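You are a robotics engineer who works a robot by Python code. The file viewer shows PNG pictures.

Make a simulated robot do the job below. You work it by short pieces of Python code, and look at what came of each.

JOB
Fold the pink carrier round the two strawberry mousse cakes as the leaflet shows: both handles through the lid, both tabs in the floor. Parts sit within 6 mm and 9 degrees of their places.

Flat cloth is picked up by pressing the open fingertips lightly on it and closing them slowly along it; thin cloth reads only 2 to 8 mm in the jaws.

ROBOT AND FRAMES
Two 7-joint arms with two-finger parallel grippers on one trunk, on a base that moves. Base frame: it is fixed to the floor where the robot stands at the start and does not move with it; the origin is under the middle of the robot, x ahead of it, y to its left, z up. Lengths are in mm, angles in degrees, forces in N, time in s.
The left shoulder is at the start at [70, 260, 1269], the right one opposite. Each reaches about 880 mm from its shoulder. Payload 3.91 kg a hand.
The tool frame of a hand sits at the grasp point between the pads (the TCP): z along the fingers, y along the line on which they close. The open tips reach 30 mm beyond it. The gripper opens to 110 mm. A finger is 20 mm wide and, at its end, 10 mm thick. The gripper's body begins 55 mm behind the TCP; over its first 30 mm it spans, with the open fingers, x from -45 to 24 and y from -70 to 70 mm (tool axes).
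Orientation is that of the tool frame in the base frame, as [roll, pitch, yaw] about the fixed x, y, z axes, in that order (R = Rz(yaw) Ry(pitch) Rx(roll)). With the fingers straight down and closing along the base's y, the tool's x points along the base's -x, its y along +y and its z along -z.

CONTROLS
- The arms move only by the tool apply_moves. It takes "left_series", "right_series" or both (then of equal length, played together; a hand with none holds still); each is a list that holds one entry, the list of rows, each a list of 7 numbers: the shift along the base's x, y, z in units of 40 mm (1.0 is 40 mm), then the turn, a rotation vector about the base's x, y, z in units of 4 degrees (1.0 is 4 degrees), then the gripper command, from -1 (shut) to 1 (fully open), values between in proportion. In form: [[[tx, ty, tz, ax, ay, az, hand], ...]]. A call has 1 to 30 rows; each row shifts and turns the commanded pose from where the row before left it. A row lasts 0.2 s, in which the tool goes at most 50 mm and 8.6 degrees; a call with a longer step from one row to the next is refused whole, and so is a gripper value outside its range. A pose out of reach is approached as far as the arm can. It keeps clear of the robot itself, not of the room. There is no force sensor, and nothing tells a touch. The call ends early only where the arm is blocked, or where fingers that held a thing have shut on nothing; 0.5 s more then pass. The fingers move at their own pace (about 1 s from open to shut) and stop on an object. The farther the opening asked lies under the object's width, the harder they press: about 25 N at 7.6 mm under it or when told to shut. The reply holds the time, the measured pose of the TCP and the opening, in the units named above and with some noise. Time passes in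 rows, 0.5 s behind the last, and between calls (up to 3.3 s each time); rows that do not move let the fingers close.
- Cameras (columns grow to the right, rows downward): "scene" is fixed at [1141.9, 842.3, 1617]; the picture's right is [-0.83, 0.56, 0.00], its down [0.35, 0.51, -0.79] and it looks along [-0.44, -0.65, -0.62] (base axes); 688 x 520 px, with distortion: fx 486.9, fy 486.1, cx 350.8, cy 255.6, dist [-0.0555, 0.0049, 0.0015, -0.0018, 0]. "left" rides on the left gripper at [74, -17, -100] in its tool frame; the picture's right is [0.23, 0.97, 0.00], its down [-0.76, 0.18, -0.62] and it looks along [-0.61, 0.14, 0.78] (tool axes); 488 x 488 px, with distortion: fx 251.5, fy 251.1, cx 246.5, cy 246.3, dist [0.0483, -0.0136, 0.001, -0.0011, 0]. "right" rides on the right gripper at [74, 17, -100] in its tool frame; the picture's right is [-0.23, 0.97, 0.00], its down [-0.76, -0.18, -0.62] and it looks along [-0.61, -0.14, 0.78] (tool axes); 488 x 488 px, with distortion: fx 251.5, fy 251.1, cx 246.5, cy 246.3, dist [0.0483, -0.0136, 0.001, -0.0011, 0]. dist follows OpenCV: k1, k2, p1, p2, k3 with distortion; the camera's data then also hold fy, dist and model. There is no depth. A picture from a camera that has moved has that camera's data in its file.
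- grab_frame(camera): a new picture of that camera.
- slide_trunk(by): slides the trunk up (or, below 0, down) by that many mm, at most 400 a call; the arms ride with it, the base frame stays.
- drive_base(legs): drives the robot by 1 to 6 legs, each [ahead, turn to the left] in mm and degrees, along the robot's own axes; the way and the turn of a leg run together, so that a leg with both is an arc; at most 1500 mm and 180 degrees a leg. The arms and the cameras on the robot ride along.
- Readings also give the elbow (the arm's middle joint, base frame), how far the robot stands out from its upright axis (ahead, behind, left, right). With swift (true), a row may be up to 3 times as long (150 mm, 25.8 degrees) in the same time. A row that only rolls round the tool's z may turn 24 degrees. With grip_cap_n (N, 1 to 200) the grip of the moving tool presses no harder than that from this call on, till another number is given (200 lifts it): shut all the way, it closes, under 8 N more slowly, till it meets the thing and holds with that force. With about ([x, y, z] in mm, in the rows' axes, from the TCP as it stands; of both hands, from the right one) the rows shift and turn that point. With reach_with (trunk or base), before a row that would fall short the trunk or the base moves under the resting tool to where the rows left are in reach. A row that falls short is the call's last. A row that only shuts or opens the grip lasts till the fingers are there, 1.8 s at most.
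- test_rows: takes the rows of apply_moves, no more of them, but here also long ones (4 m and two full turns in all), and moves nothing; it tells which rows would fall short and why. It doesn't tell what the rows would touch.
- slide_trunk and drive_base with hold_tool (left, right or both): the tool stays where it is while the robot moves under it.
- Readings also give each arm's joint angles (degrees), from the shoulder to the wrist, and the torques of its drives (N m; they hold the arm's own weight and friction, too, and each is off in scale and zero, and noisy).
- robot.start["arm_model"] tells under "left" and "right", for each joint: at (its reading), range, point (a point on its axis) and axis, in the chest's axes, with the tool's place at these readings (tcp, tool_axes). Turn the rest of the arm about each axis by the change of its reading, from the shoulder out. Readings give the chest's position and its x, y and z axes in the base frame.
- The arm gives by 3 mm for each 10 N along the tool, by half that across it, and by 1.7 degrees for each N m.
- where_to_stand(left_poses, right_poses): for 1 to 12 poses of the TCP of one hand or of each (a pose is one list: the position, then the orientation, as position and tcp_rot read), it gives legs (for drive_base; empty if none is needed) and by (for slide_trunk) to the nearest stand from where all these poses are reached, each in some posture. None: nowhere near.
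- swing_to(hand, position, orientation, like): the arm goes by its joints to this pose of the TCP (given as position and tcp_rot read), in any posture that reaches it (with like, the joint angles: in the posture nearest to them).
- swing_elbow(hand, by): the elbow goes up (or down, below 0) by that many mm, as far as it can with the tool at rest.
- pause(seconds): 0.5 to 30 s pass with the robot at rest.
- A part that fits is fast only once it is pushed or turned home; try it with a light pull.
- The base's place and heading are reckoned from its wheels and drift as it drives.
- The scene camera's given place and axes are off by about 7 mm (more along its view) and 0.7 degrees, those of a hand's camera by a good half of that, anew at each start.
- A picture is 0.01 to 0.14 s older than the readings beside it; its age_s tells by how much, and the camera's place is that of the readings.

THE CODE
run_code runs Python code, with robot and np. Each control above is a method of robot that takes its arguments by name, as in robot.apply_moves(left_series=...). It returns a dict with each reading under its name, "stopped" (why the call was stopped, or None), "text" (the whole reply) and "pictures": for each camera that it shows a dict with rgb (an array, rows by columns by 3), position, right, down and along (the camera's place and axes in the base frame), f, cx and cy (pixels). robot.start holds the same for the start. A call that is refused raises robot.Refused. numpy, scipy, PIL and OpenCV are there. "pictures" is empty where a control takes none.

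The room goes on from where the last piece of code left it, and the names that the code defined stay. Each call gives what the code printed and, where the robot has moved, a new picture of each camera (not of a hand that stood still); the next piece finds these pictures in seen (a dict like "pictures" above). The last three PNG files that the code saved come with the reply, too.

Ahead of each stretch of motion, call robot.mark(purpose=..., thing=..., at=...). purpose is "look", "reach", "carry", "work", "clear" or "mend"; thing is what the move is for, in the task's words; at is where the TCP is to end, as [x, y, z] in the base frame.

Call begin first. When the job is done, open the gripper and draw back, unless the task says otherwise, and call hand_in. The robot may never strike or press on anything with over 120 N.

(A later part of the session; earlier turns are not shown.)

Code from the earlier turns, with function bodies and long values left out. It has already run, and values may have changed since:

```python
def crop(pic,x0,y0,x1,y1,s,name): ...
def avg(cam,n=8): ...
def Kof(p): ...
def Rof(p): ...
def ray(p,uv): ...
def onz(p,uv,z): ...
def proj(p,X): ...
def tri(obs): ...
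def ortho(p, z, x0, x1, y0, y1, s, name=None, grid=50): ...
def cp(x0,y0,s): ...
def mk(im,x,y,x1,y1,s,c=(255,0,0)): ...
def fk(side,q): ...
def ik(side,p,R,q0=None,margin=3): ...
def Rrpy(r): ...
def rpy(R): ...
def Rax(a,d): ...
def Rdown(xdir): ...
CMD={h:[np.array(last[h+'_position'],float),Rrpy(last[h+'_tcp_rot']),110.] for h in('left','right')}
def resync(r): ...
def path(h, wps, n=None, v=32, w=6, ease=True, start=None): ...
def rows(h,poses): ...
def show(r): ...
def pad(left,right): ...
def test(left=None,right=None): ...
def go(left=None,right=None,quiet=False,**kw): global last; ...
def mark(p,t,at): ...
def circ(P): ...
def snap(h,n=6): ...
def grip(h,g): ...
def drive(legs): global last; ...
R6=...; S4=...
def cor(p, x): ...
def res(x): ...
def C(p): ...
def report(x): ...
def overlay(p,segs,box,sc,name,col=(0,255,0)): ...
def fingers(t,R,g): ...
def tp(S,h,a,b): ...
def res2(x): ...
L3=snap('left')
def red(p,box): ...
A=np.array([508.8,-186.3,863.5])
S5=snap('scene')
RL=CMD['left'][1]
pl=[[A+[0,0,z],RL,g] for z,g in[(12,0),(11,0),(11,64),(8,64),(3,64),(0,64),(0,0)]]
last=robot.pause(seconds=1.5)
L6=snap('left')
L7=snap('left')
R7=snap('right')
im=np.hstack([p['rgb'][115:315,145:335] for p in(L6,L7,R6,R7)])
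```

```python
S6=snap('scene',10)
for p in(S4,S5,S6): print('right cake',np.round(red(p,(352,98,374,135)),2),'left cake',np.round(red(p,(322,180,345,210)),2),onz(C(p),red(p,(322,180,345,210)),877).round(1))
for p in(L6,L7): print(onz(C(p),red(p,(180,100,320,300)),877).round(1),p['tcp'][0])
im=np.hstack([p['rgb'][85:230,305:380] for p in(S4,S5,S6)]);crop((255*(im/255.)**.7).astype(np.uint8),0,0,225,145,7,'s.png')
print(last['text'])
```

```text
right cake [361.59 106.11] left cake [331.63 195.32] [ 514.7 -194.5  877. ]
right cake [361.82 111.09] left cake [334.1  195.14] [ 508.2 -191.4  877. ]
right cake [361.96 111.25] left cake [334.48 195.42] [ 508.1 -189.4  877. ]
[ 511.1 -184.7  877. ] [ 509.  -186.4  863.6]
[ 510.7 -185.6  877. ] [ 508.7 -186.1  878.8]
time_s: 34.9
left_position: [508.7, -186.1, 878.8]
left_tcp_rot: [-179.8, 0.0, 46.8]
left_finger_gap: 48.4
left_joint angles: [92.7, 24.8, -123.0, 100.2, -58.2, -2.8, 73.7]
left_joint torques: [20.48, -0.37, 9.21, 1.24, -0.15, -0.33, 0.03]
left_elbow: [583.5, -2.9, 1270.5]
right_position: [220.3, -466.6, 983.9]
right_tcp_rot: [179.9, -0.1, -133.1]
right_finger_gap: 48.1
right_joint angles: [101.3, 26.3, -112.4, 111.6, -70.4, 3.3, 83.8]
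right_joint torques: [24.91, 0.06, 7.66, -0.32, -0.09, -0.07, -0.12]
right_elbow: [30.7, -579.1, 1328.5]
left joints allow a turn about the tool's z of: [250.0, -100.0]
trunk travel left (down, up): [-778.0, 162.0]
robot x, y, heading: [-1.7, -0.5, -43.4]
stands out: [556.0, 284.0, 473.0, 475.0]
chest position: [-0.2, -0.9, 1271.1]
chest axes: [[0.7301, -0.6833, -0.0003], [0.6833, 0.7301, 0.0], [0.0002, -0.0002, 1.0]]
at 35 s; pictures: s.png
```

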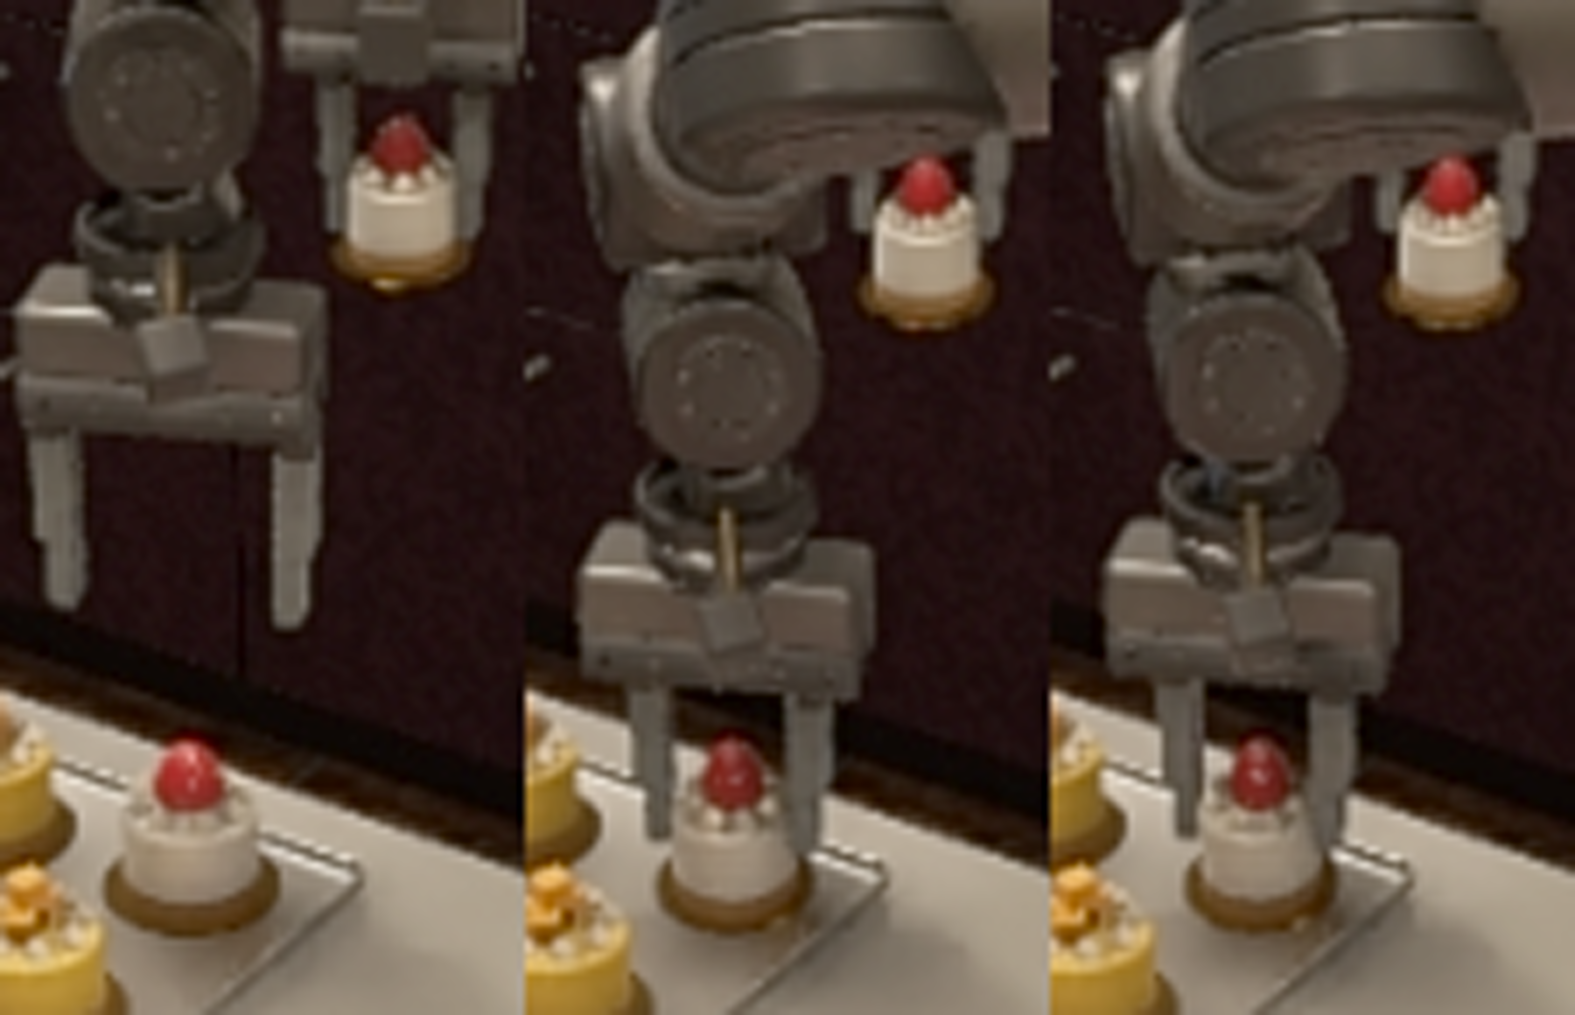

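```python
last=robot.pause(seconds=1.0);show(last)
L6=snap('left')
mark('carry','strawberry mousse cake',A+[0,0,21])
go(left=path('left',[(A+[0,0,21],)],n=2))
L7=snap('left')
print(red(L6,(180,100,320,300)),red(L7,(180,100,320,300)))
im=np.hstack([p['rgb'][115:315,145:335] for p in(L6,L7)]);crop(im,0,0,380,200,4,'l.png')
```

```text
t 35.9 stopped: None
left [508.8, -186.1, 878.8] [-179.8, 0.0, 46.8] gap 48.0 err [ 0.   0.2 -0.7] q [92.7, 24.8, -123.0, 100.2, -58.2, -2.8, 73.7] tq [20.39, -0.76, 9.05, 1.38, -0.19, -0.32, 0.06]
right [220.3, -466.6, 983.9] [179.9, -0.1, -133.1] gap 48.1 err [-0.4 -0.3 -1.1] q [101.3, 26.3, -112.4, 111.6, -70.4, 3.3, 83.8] tq [24.43, -0.42, 7.77, -0.22, -0.03, -0.02, -0.03]
t 36.8 stopped: None
left [509.5, -186.5, 883.2] [-179.9, 0.0, 46.8] gap 47.9 err [ 0.7 -0.2 -1.3] q [93.2, 25.1, -122.8, 100.8, -58.6, -2.7, 74.0] tq [20.14, -1.15, 9.78, 1.48, -0.12, -0.15, 0.04]
right [220.4, -466.6, 983.9] [179.9, -0.1, -133.1] gap 48.1 err [-0.3 -0.3 -1.1] q [101.3, 26.3, -112.4, 111.6, -70.4, 3.3, 83.8] tq [24.57, 0.11, 7.79, -0.47, -0.09, -0.05, -0.06]
(231.9918019347434, 228.4103131660928) (232.44018404907976, 225.14647239263803)
at 37 s; pictures: scene, left, l.png
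```

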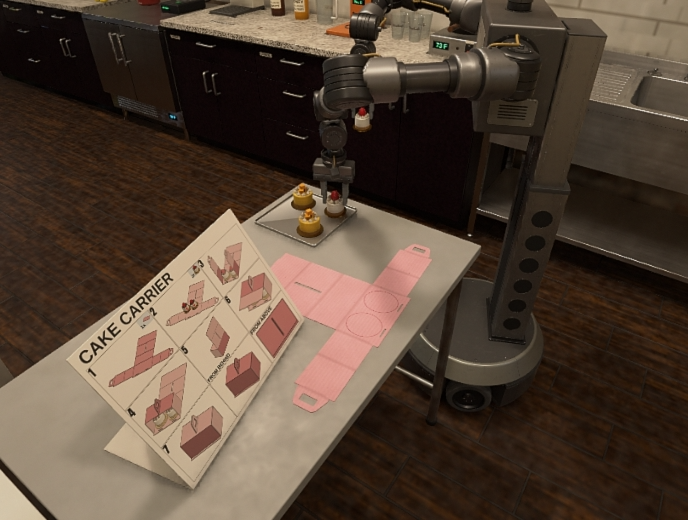

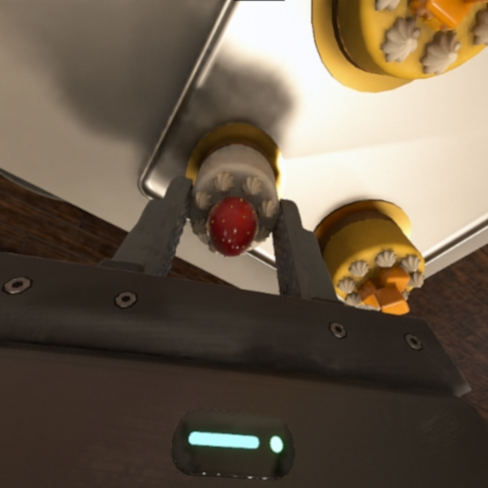

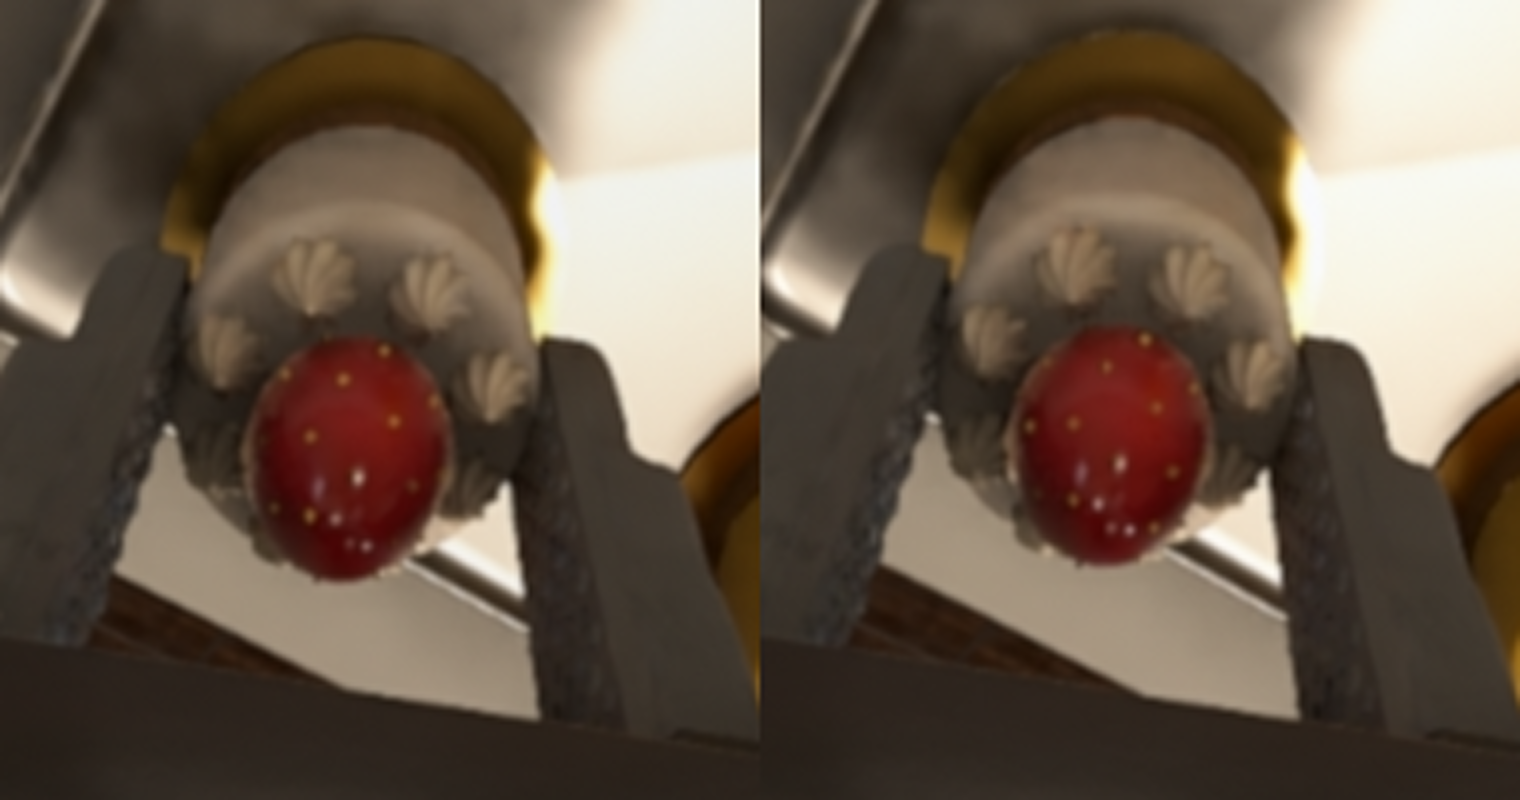

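```python
A=np.array([510,-185.6,862.5])
mark('mend','strawberry mousse cake',A)
pl=[[CMD['left'][0].copy(),RL,66]]+[[A+[0,0,z],RL,g] for z,g in[(17,66),(9,66),(3,66),(0,66),(0,66),(0,0)]]
go(left=pl+[pl[-1]]*2,grip_cap_n=9)
L6=snap('left')
im=np.hstack([p['rgb'][115:315,145:335] for p in(L3,L6)]);crop(im,0,0,380,200,4,'l.png')
```

```text
t 40.5 stopped: None
left [511.7, -185.3, 863.1] [179.8, -0.1, 46.7] gap 51.7 err [1.7 0.3 0.6] q [92.1, 24.2, -125.0, 99.4, -56.0, -3.4, 73.4] tq [19.84, -0.23, 9.17, 1.37, -0.22, -0.13, 0.04]
right [220.4, -466.6, 983.9] [179.9, -0.1, -133.1] gap 48.1 err [-0.3 -0.3 -1.1] q [101.9, 26.4, -112.1, 111.8, -70.7, 3.8, 84.0] tq [24.98, -0.38, 7.32, -0.65, -0.1, -0.07, -0.06]
at 40 s; pictures: scene, left, l.png
```

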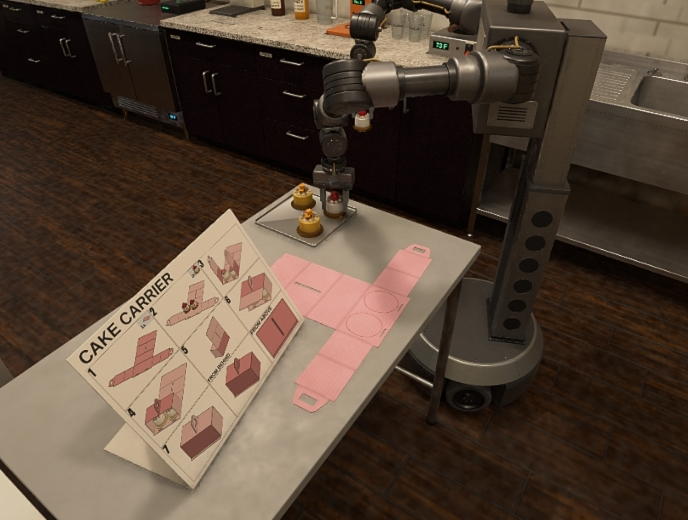

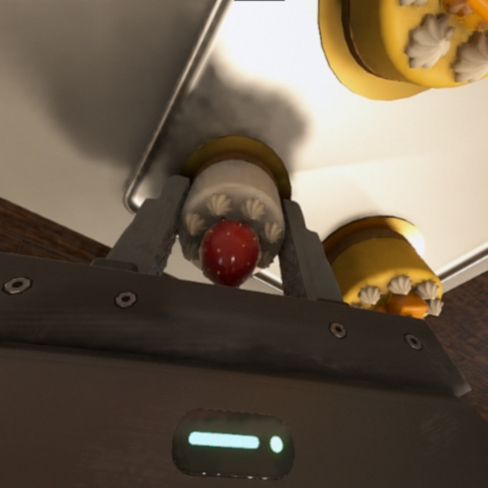

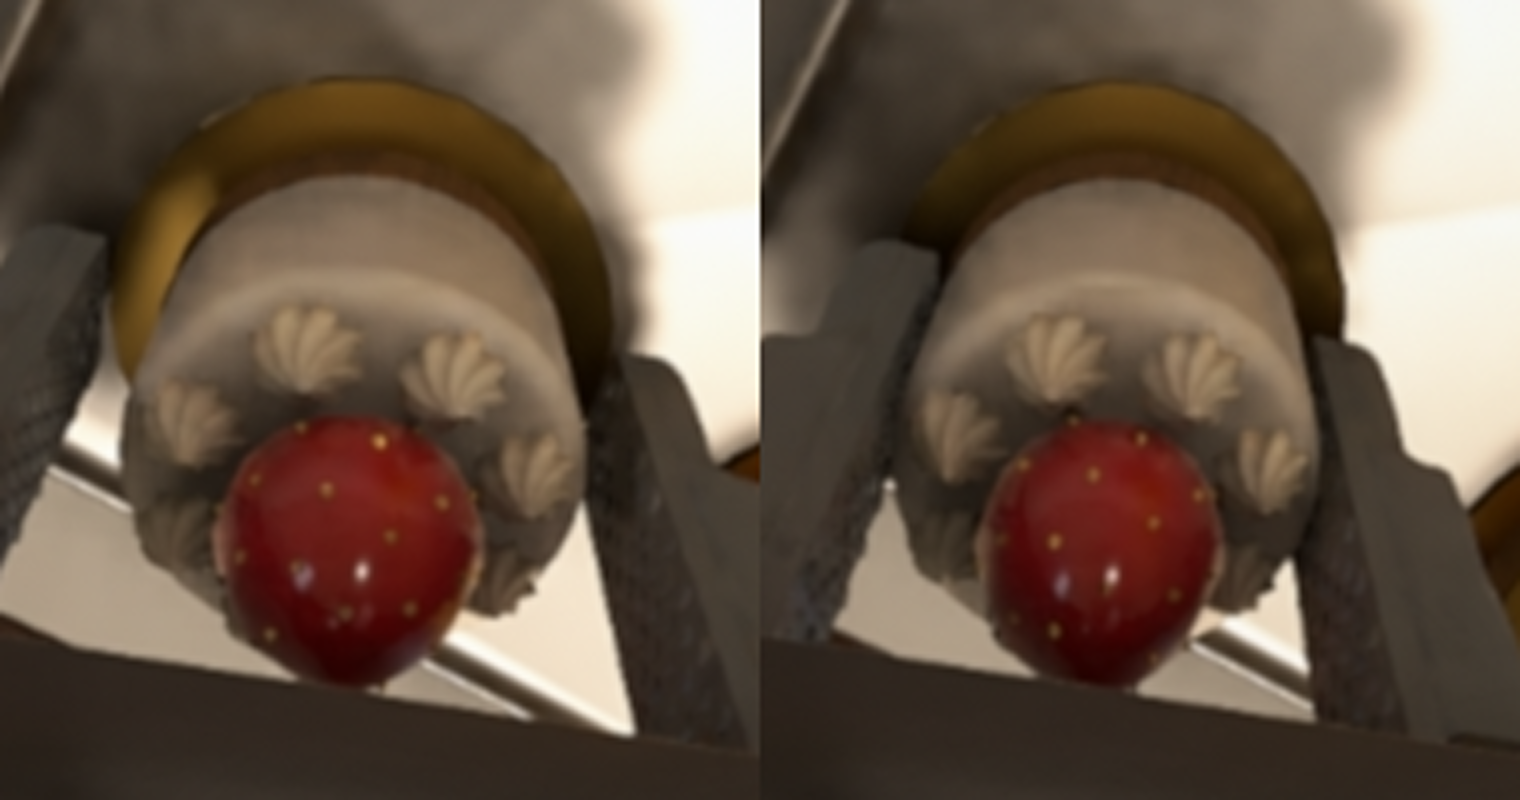

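```python
mark('carry','strawberry mousse cake',A+[0,0,8])
go(left=path('left',[(A+[0,0,8],)],n=3))
L7=snap('left')
print(red(L6,(180,100,320,300)),red(L7,(180,100,320,300)))
im=np.hstack([p['rgb'][115:315,145:335] for p in(L6,L7)]);crop(im,0,0,380,200,4,'l.png')
```

```text
t 41.6 stopped: None
left [508.2, -185.6, 870.9] [-179.9, 0.1, 46.6] gap 47.9 err [-1.8  0.   0.4] q [92.9, 24.4, -124.5, 100.1, -56.8, -2.8, 73.8] tq [21.08, -0.24, 9.32, 1.43, -0.29, -0.19, 0.03]
right [220.3, -466.6, 983.9] [179.9, -0.1, -133.1] gap 48.1 err [-0.4 -0.3 -1.1] q [101.9, 26.4, -112.1, 111.8, -70.7, 3.8, 84.0] tq [24.1, -0.51, 7.63, 0.06, -0.08, 0.0, -0.02]
(230.11402176664134, 251.63230827638571) (230.96451491128727, 241.02793506983767)
at 42 s; pictures: scene, left, l.png
```

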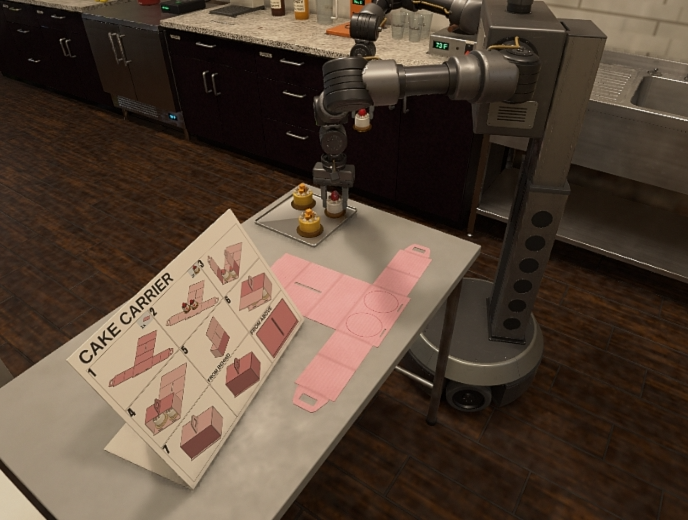

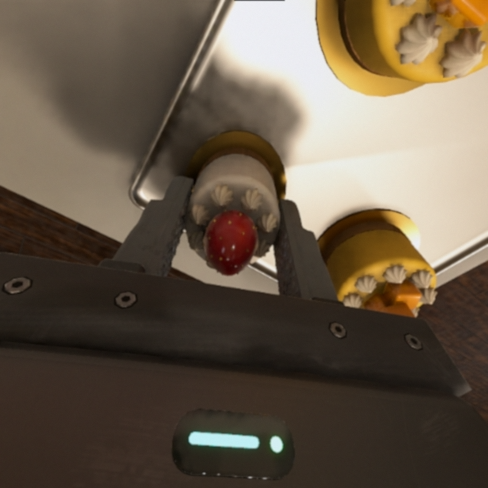

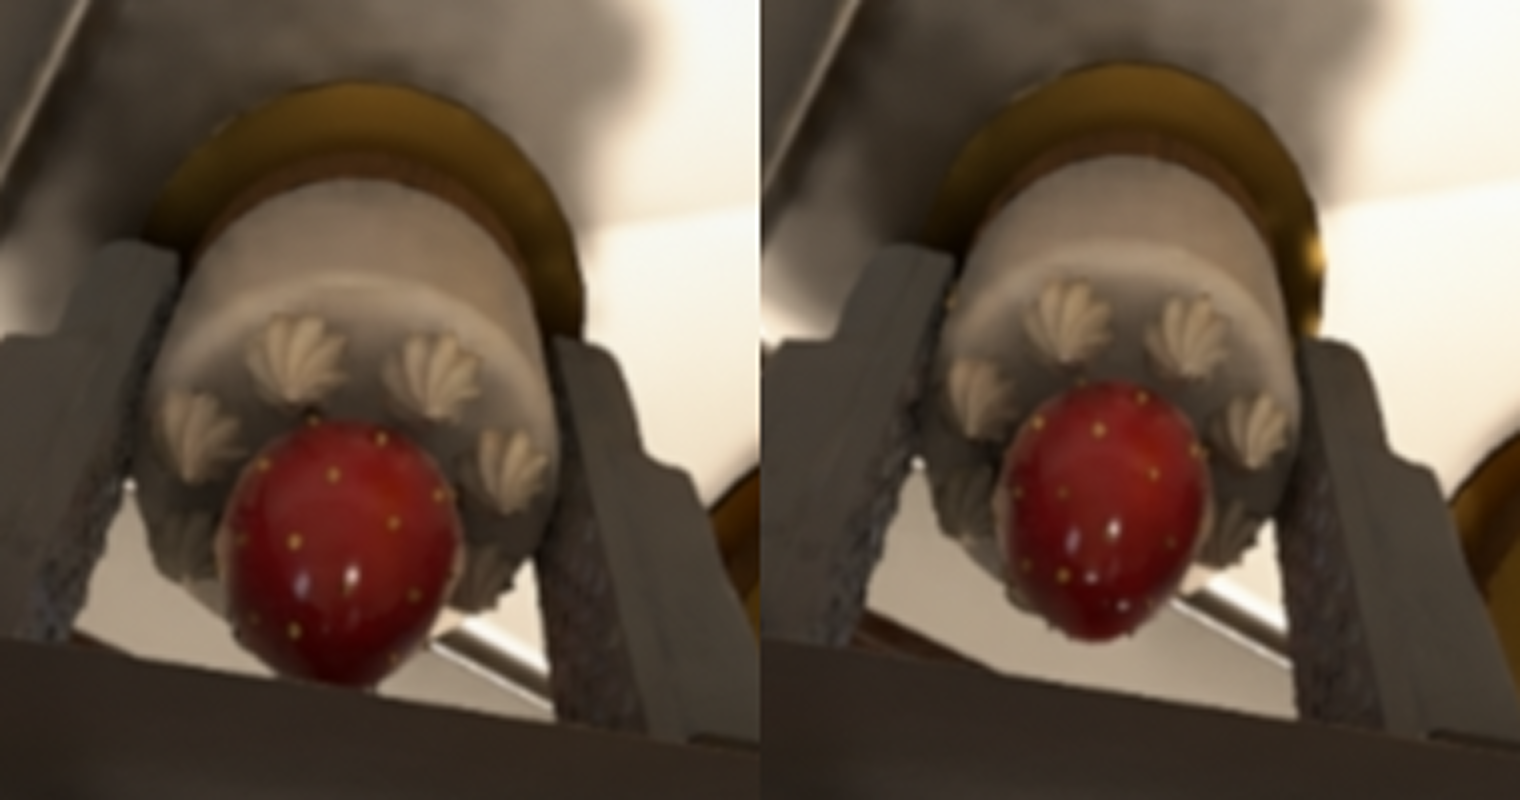

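```python
L6=L7
mark('carry','strawberry mousse cake',A+[0,0,16])
go(left=grip('left',0)+path('left',[(A+[0,0,16],)],n=3))
L7=snap('left')
print(red(L6,(180,100,320,300)),red(L7,(180,100,320,300)))
im=np.hstack([p['rgb'][115:315,145:335] for p in(L6,L7)]);crop(im,0,0,380,200,4,'l.png')
```

```text
t 43.0 stopped: None
left [510.8, -186.4, 879.0] [-179.9, -0.1, 46.8] gap 45.2 err [ 0.8 -0.8  0.5] q [93.7, 24.7, -124.1, 100.7, -57.5, -2.3, 74.2] tq [19.87, -0.07, 9.31, 1.8, -0.29, -0.22, 0.08]
right [220.3, -466.6, 983.9] [179.9, -0.1, -133.1] gap 48.1 err [-0.4 -0.3 -1.1] q [101.9, 26.4, -112.1, 111.8, -70.7, 3.8, 84.0] tq [24.41, 0.17, 7.22, -0.38, -0.05, -0.09, -0.09]
(230.96451491128727, 241.02793506983767) (231.39021164021165, 232.3416225749559)
at 43 s; pictures: scene, left, l.png
```

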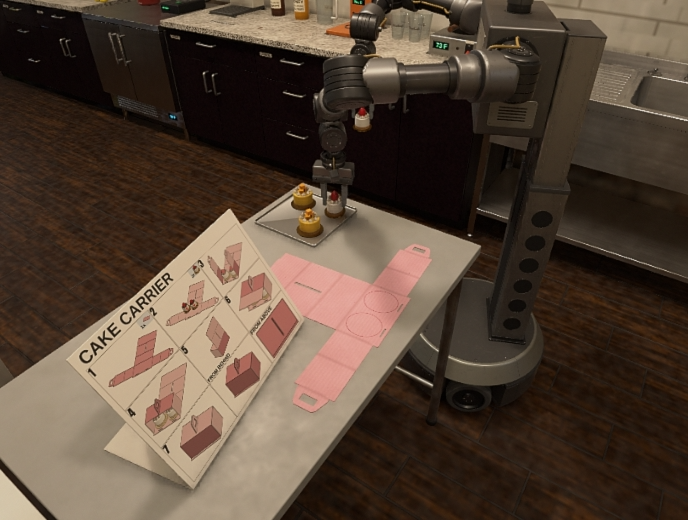

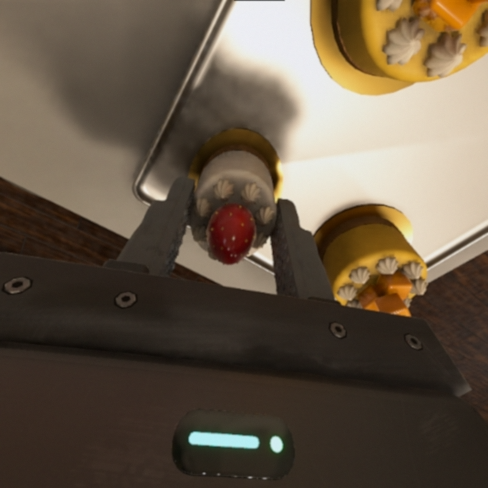

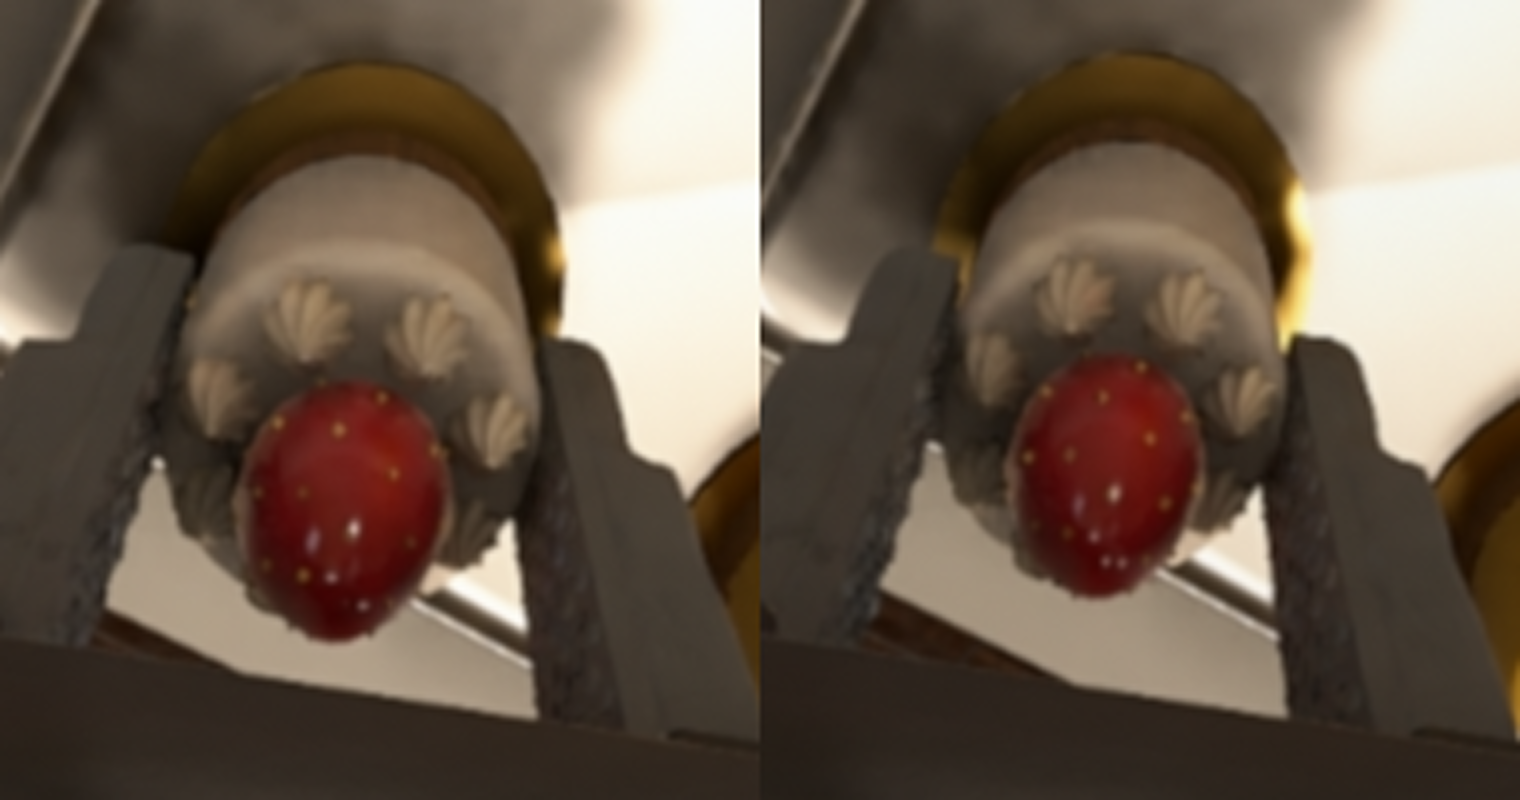

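```python
L6=L7
mark('mend','strawberry mousse cake',A+[0,0,22])
go(left=grip('left',0)*3+path('left',[(A+[0,0,22],)],n=3),grip_cap_n=5)
L7=snap('left')
print(red(L6,(180,100,320,300)),red(L7,(180,100,320,300)))
im=np.hstack([p['rgb'][115:315,145:335] for p in(L6,L7)]);crop(im,0,0,380,200,4,'l.png')
```

```text
t 44.6 stopped: None
left [510.7, -186.1, 884.2] [-179.8, -0.1, 46.8] gap 45.4 err [ 0.7 -0.5 -0.3] q [94.3, 24.8, -123.8, 101.1, -57.9, -1.9, 74.4] tq [21.14, -0.44, 9.45, 1.56, -0.2, -0.14, 0.07]
right [220.5, -466.7, 983.9] [179.9, -0.1, -133.1] gap 48.1 err [-0.2 -0.4 -1.1] q [101.9, 26.4, -112.1, 111.8, -70.7, 3.8, 84.0] tq [24.85, -0.12, 7.86, -0.13, -0.03, -0.02, -0.06]
(231.39021164021165, 232.3416225749559) (231.91581373905024, 227.95444905486397)
at 45 s; pictures: scene, left, l.png
```

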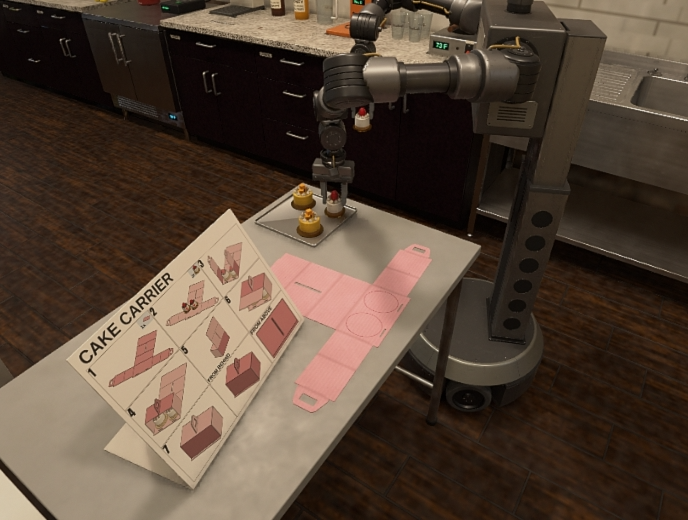

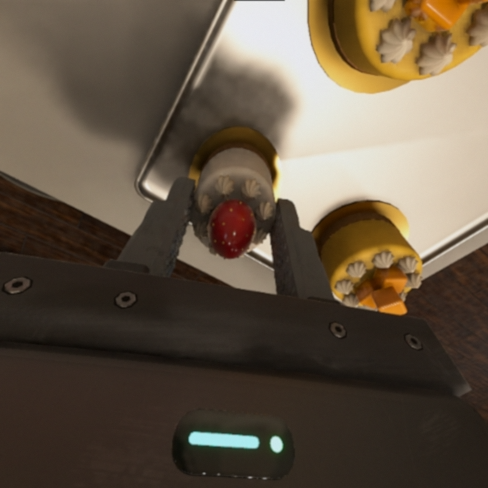

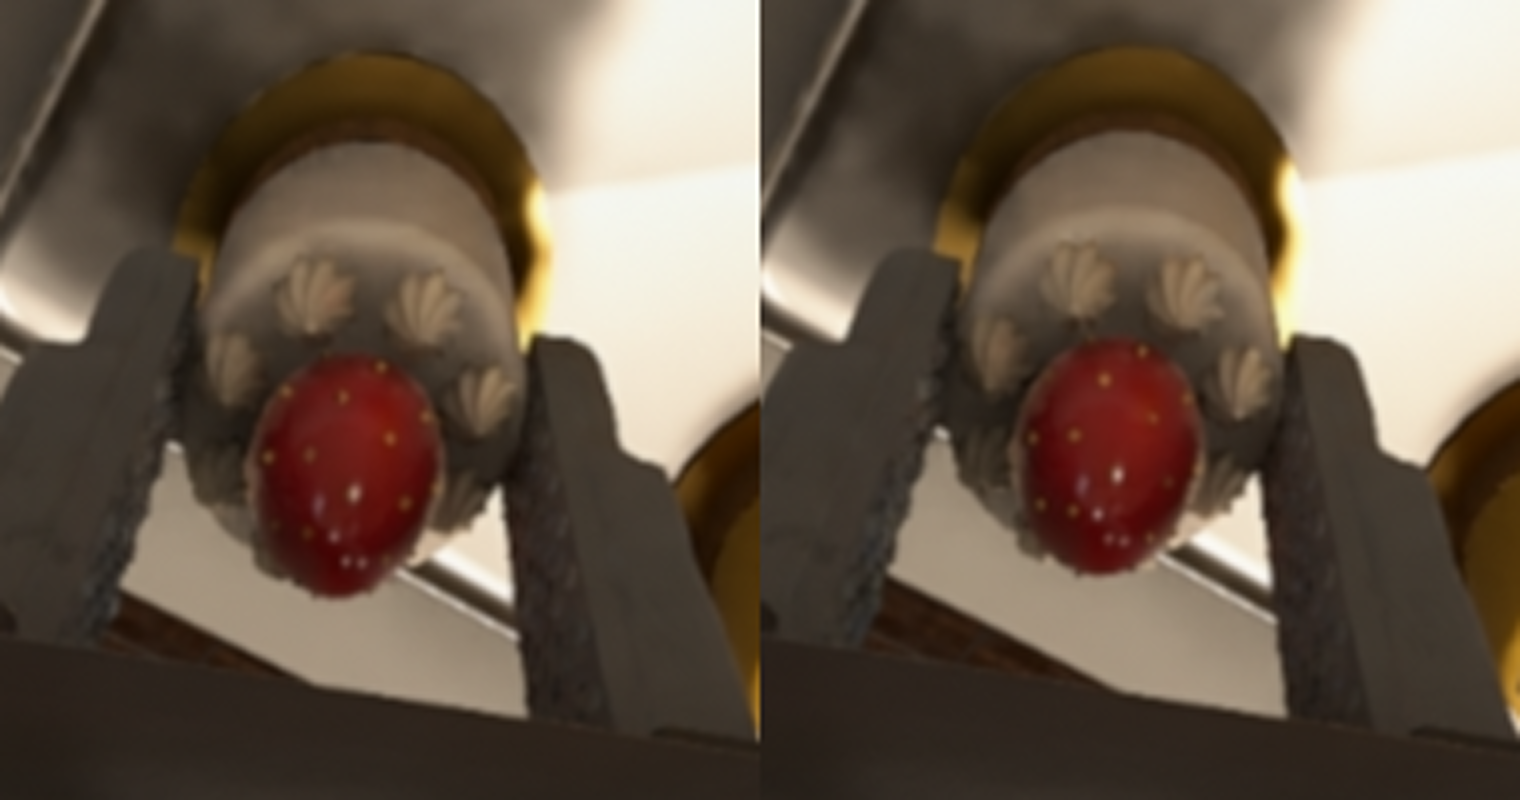

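```python
S7=snap('scene',12)
im=np.hstack([p['rgb'][175:250,295:365] for p in(S4,S6,S7)]);crop((255*(im/255.)**.8).astype(np.uint8),0,0,210,75,9,'s.png')
for p in(S4,S6,S7): print(np.round(red(p,(322,180,345,210)),2))
crop((255*(L7['rgb']/255.)**.7).astype(np.uint8),110,80,360,320,5,'l.png')
R8=snap('right');crop((255*(R8['rgb']/255.)**.7).astype(np.uint8),110,80,360,320,5,'r.png')
```

```text
[331.63 195.32]
[334.48 195.42]
[333.82 194.59]
at 45 s; pictures: s.png, l.png, r.png
```

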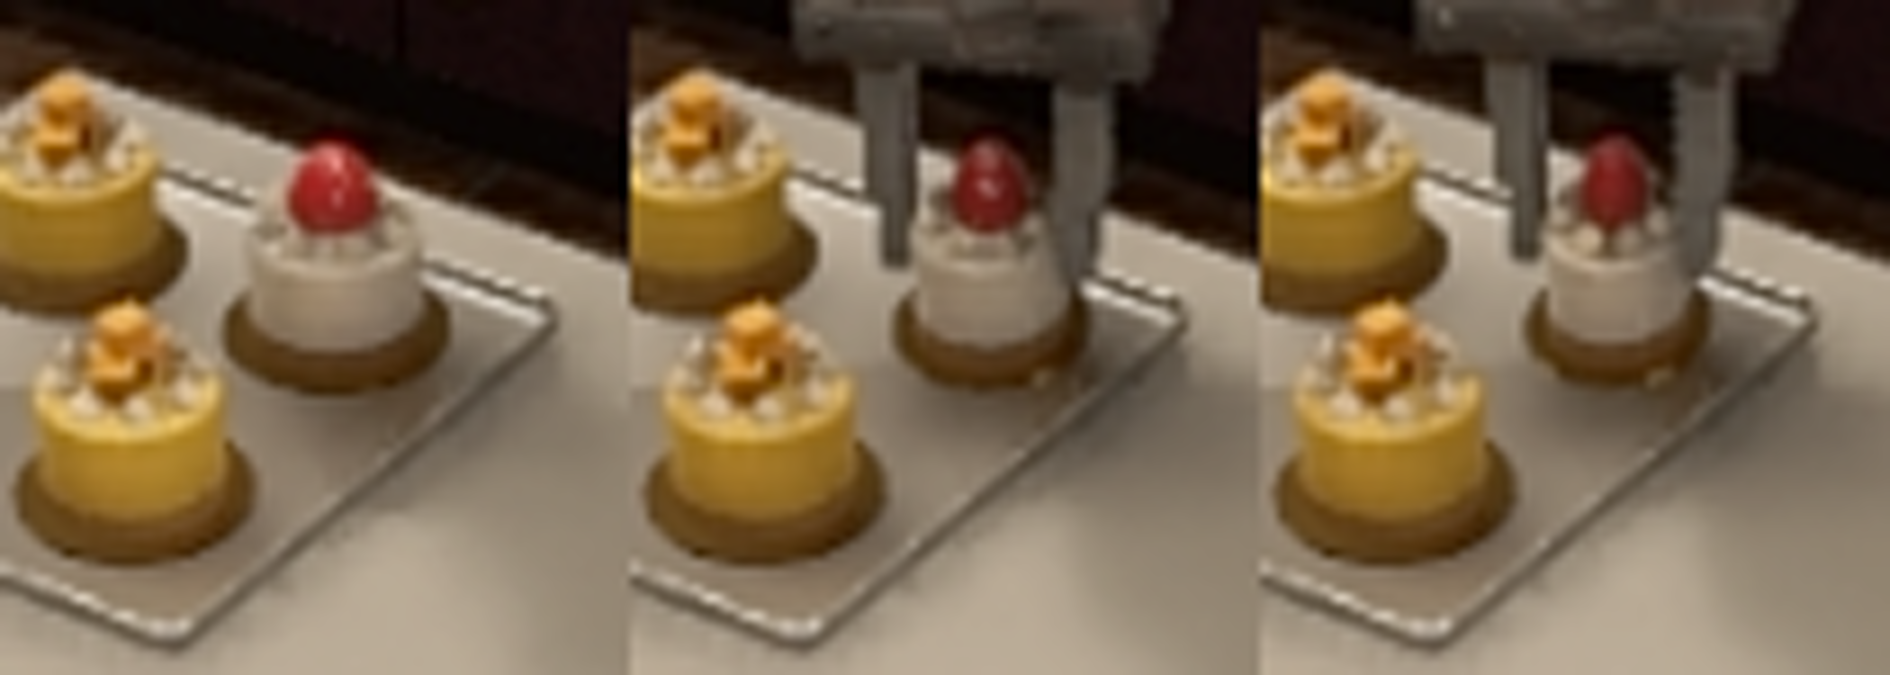

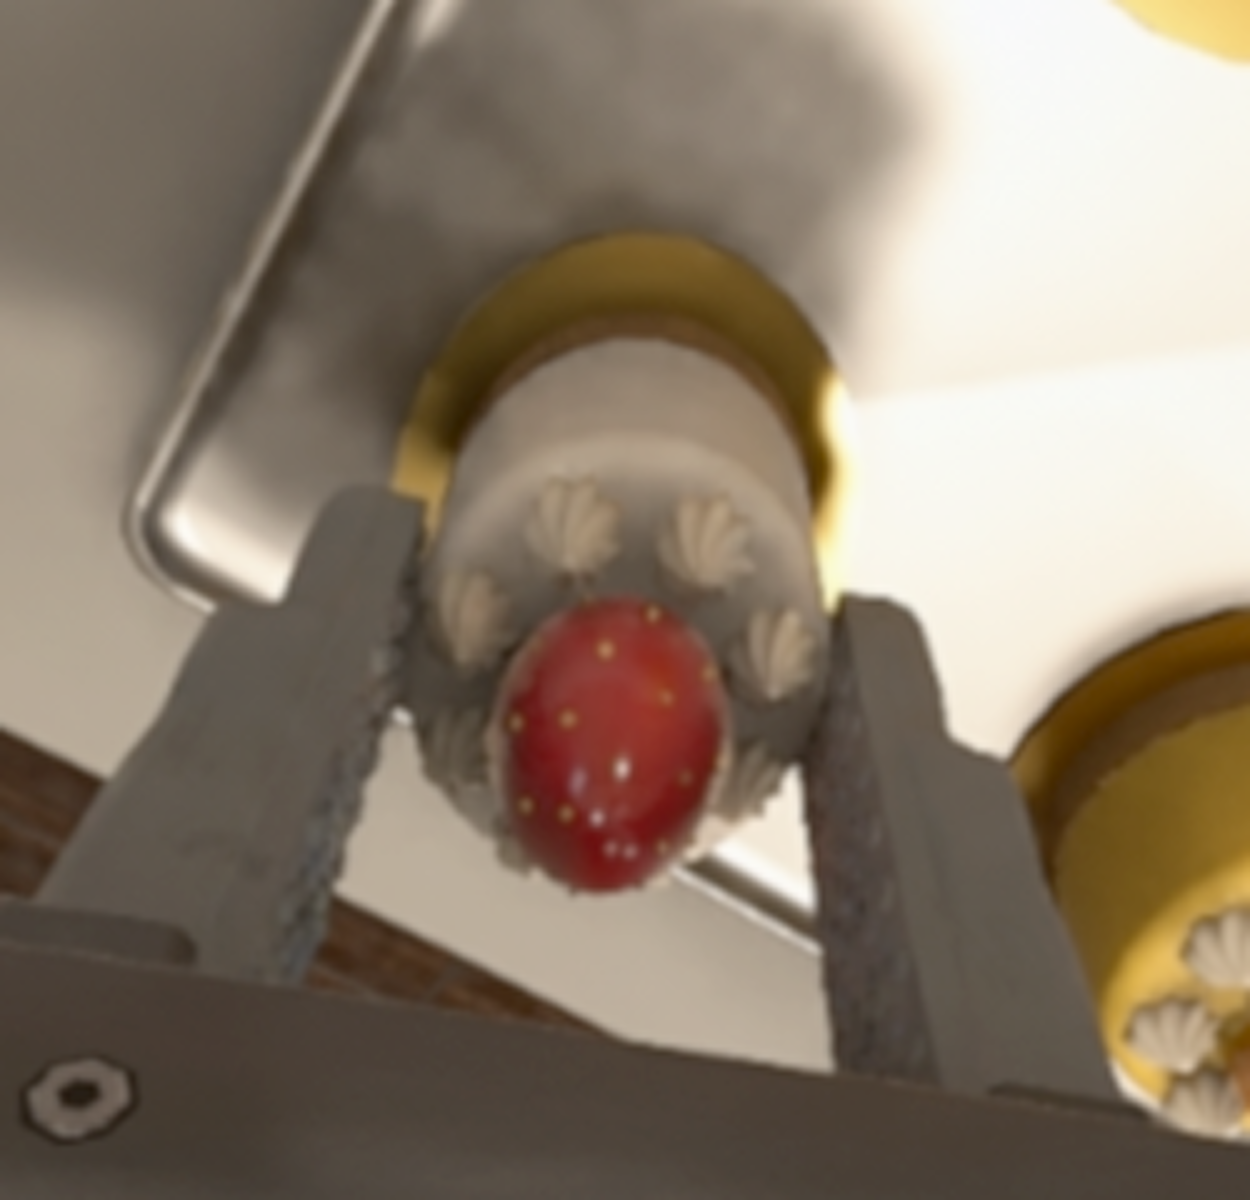

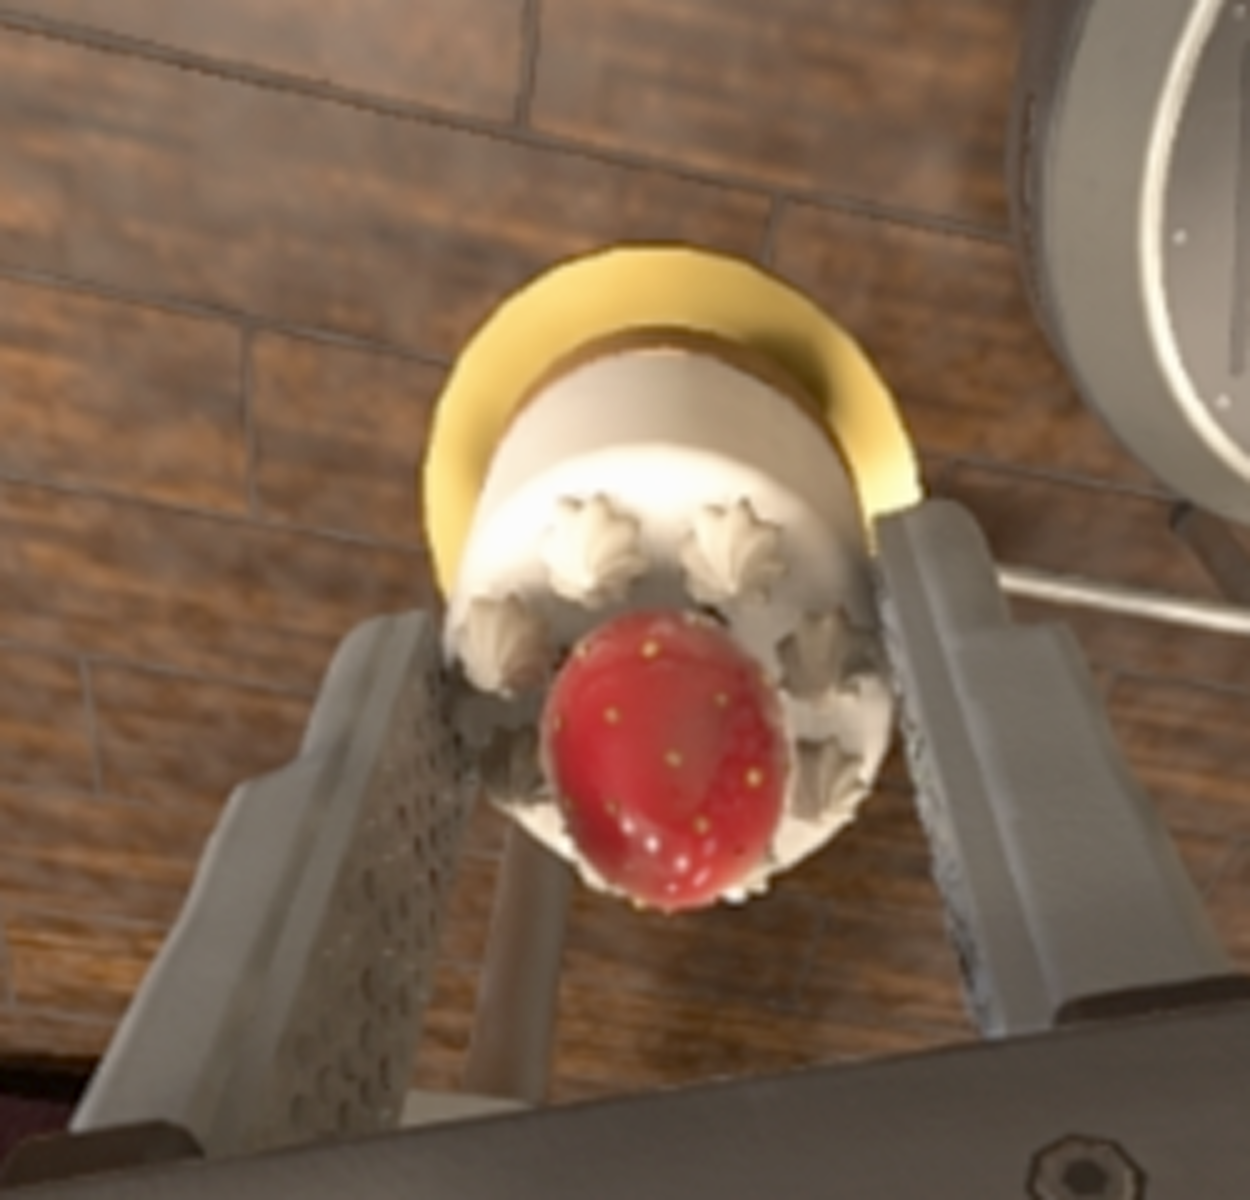

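```python
A=np.array([511,-185.6,862.5])
mark('mend','strawberry mousse cake',A)
pl=[[A+[0,0,20],RL,0],[A+[0,0,20],RL,66]]+[[A+[0,0,z],RL,g] for z,g in[(16,66),(9,66),(3,66),(0,66),(0,66),(0,45)]]
go(left=pl+[pl[-1]]*9,grip_cap_n=10)
L6=snap('left')
go(left=path('left',[(A+[2,1,8],)],n=3))
L7=snap('left')
print(red(L6,(180,100,320,300)),red(L7,(180,100,320,300)))
im=np.hstack([p['rgb'][115:315,145:335] for p in(L6,L7)]);crop(im,0,0,380,200,4,'l.png')
```

```text
t 49.5 stopped: None
left [512.0, -185.7, 862.2] [179.9, -0.2, 46.8] gap 46.7 err [ 1.  -0.1 -0.3] q [91.6, 24.4, -124.2, 99.0, -56.8, -3.6, 73.0] tq [20.44, -0.92, 9.1, 1.39, -0.11, -0.3, 0.04]
right [220.3, -466.5, 984.0] [179.9, 0.0, -133.1] gap 48.1 err [-0.4 -0.2 -1. ] q [101.9, 26.4, -112.1, 111.8, -70.7, 3.8, 84.0] tq [24.52, -0.47, 7.07, -0.45, -0.1, 0.02, -0.11]
t 50.6 stopped: None
left [513.0, -184.0, 871.1] [179.9, -0.2, 46.8] gap 46.4 err [0.  0.6 0.6] q [92.6, 25.0, -123.8, 99.8, -57.4, -3.1, 73.1] tq [20.67, 0.01, 9.01, 1.6, -0.23, -0.3, 0.03]
right [220.3, -466.7, 983.9] [180.0, -0.1, -133.1] gap 48.1 err [-0.4 -0.4 -1.1] q [101.9, 26.4, -112.1, 111.8, -70.7, 3.8, 84.0] tq [24.33, 0.16, 7.3, -0.39, -0.03, 0.0, -0.1]
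(230.27431476569407, 251.02851458885942) (230.10173737373736, 244.56565656565655)
at 51 s; pictures: scene, left, l.png
```

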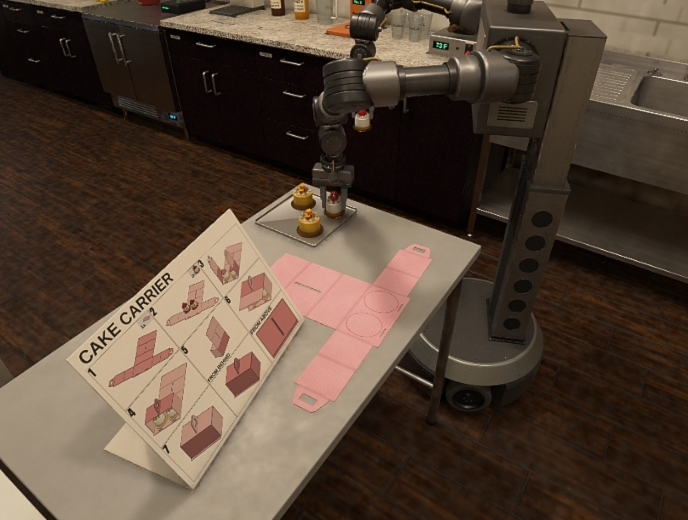

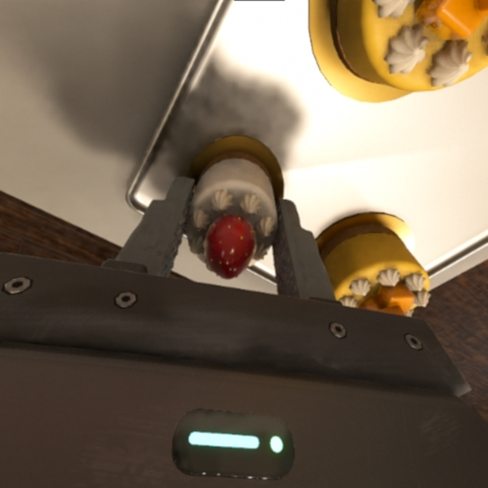

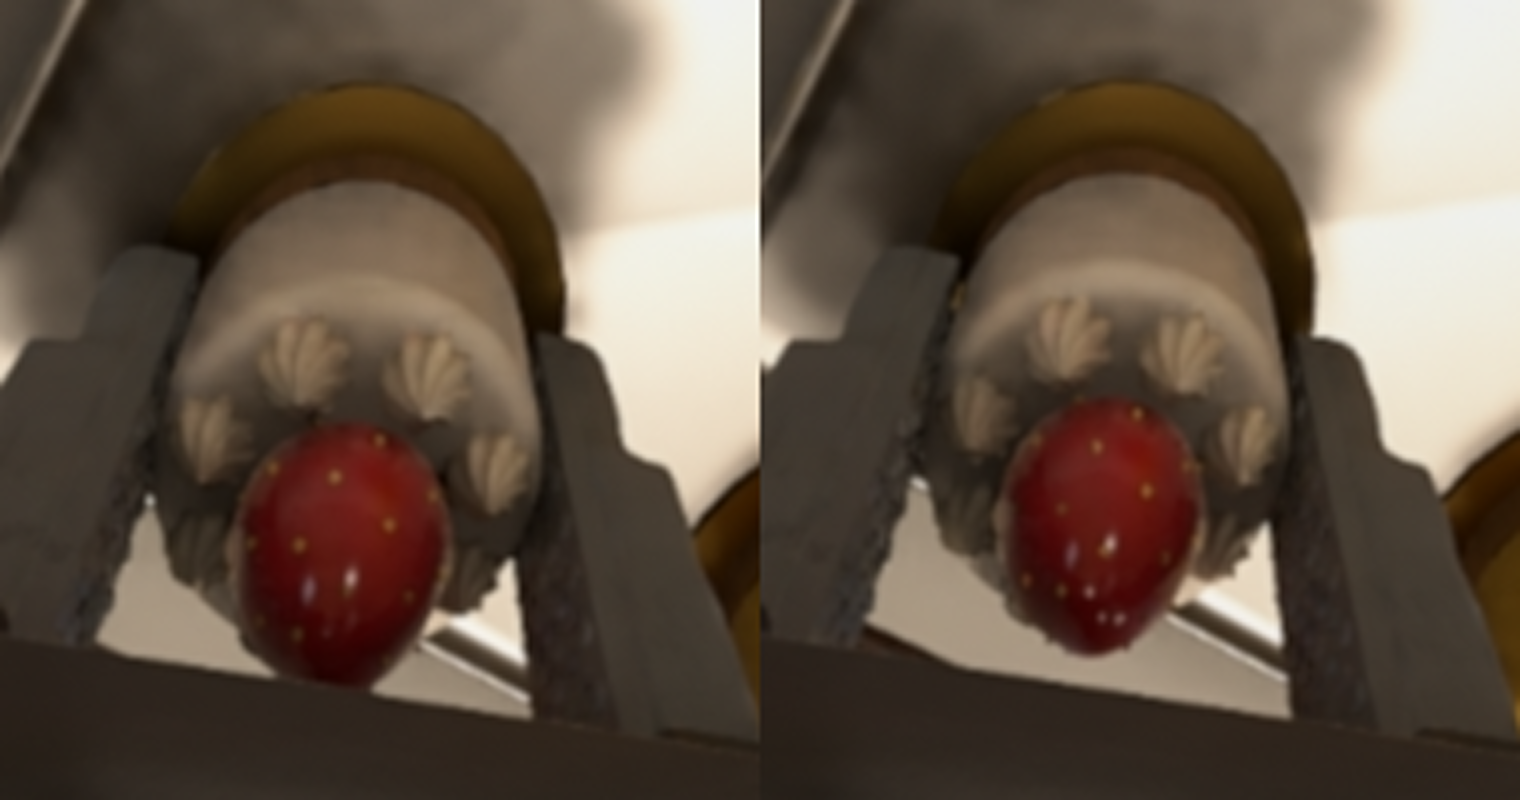

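```python
L6=L7
mark('mend','strawberry mousse cake',A+[2,1,21])
go(left=grip('left',0)*3+[[A+[2,1,21],RL,0]],grip_cap_n=6)
L7=snap('left');S8=snap('scene',10)
print(red(L6,(180,100,320,300)),red(L7,(180,100,320,300)),red(S8,(322,180,345,210)))
im=np.hstack([p['rgb'][115:315,145:335] for p in(L6,L7)]);crop(im,0,0,380,200,4,'l.png')
im=np.hstack([p['rgb'][175:250,295:365] for p in(S7,S8)]);crop((255*(im/255.)**.8).astype(np.uint8),0,0,140,75,9,'s.png')
```

```text
t 52.0 stopped: None
left [513.5, -184.3, 884.5] [179.9, -0.1, 46.8] gap 46.3 err [0.5 0.3 1. ] q [94.3, 25.0, -124.4, 100.9, -57.4, -2.2, 74.0] tq [20.79, -1.0, 9.31, 1.23, -0.16, -0.18, 0.03]
right [220.1, -466.6, 983.8] [180.0, -0.1, -133.1] gap 48.1 err [-0.6 -0.3 -1.2] q [101.7, 26.4, -112.2, 111.8, -70.6, 3.6, 83.9] tq [24.27, -0.24, 7.6, -0.08, -0.03, 0.06, -0.02]
(230.10173737373736, 244.56565656565655) (231.1596481377503, 231.20419240127268) (333.5691823899371, 194.77358490566039)
at 52 s; pictures: scene, left, l.png, s.png
```

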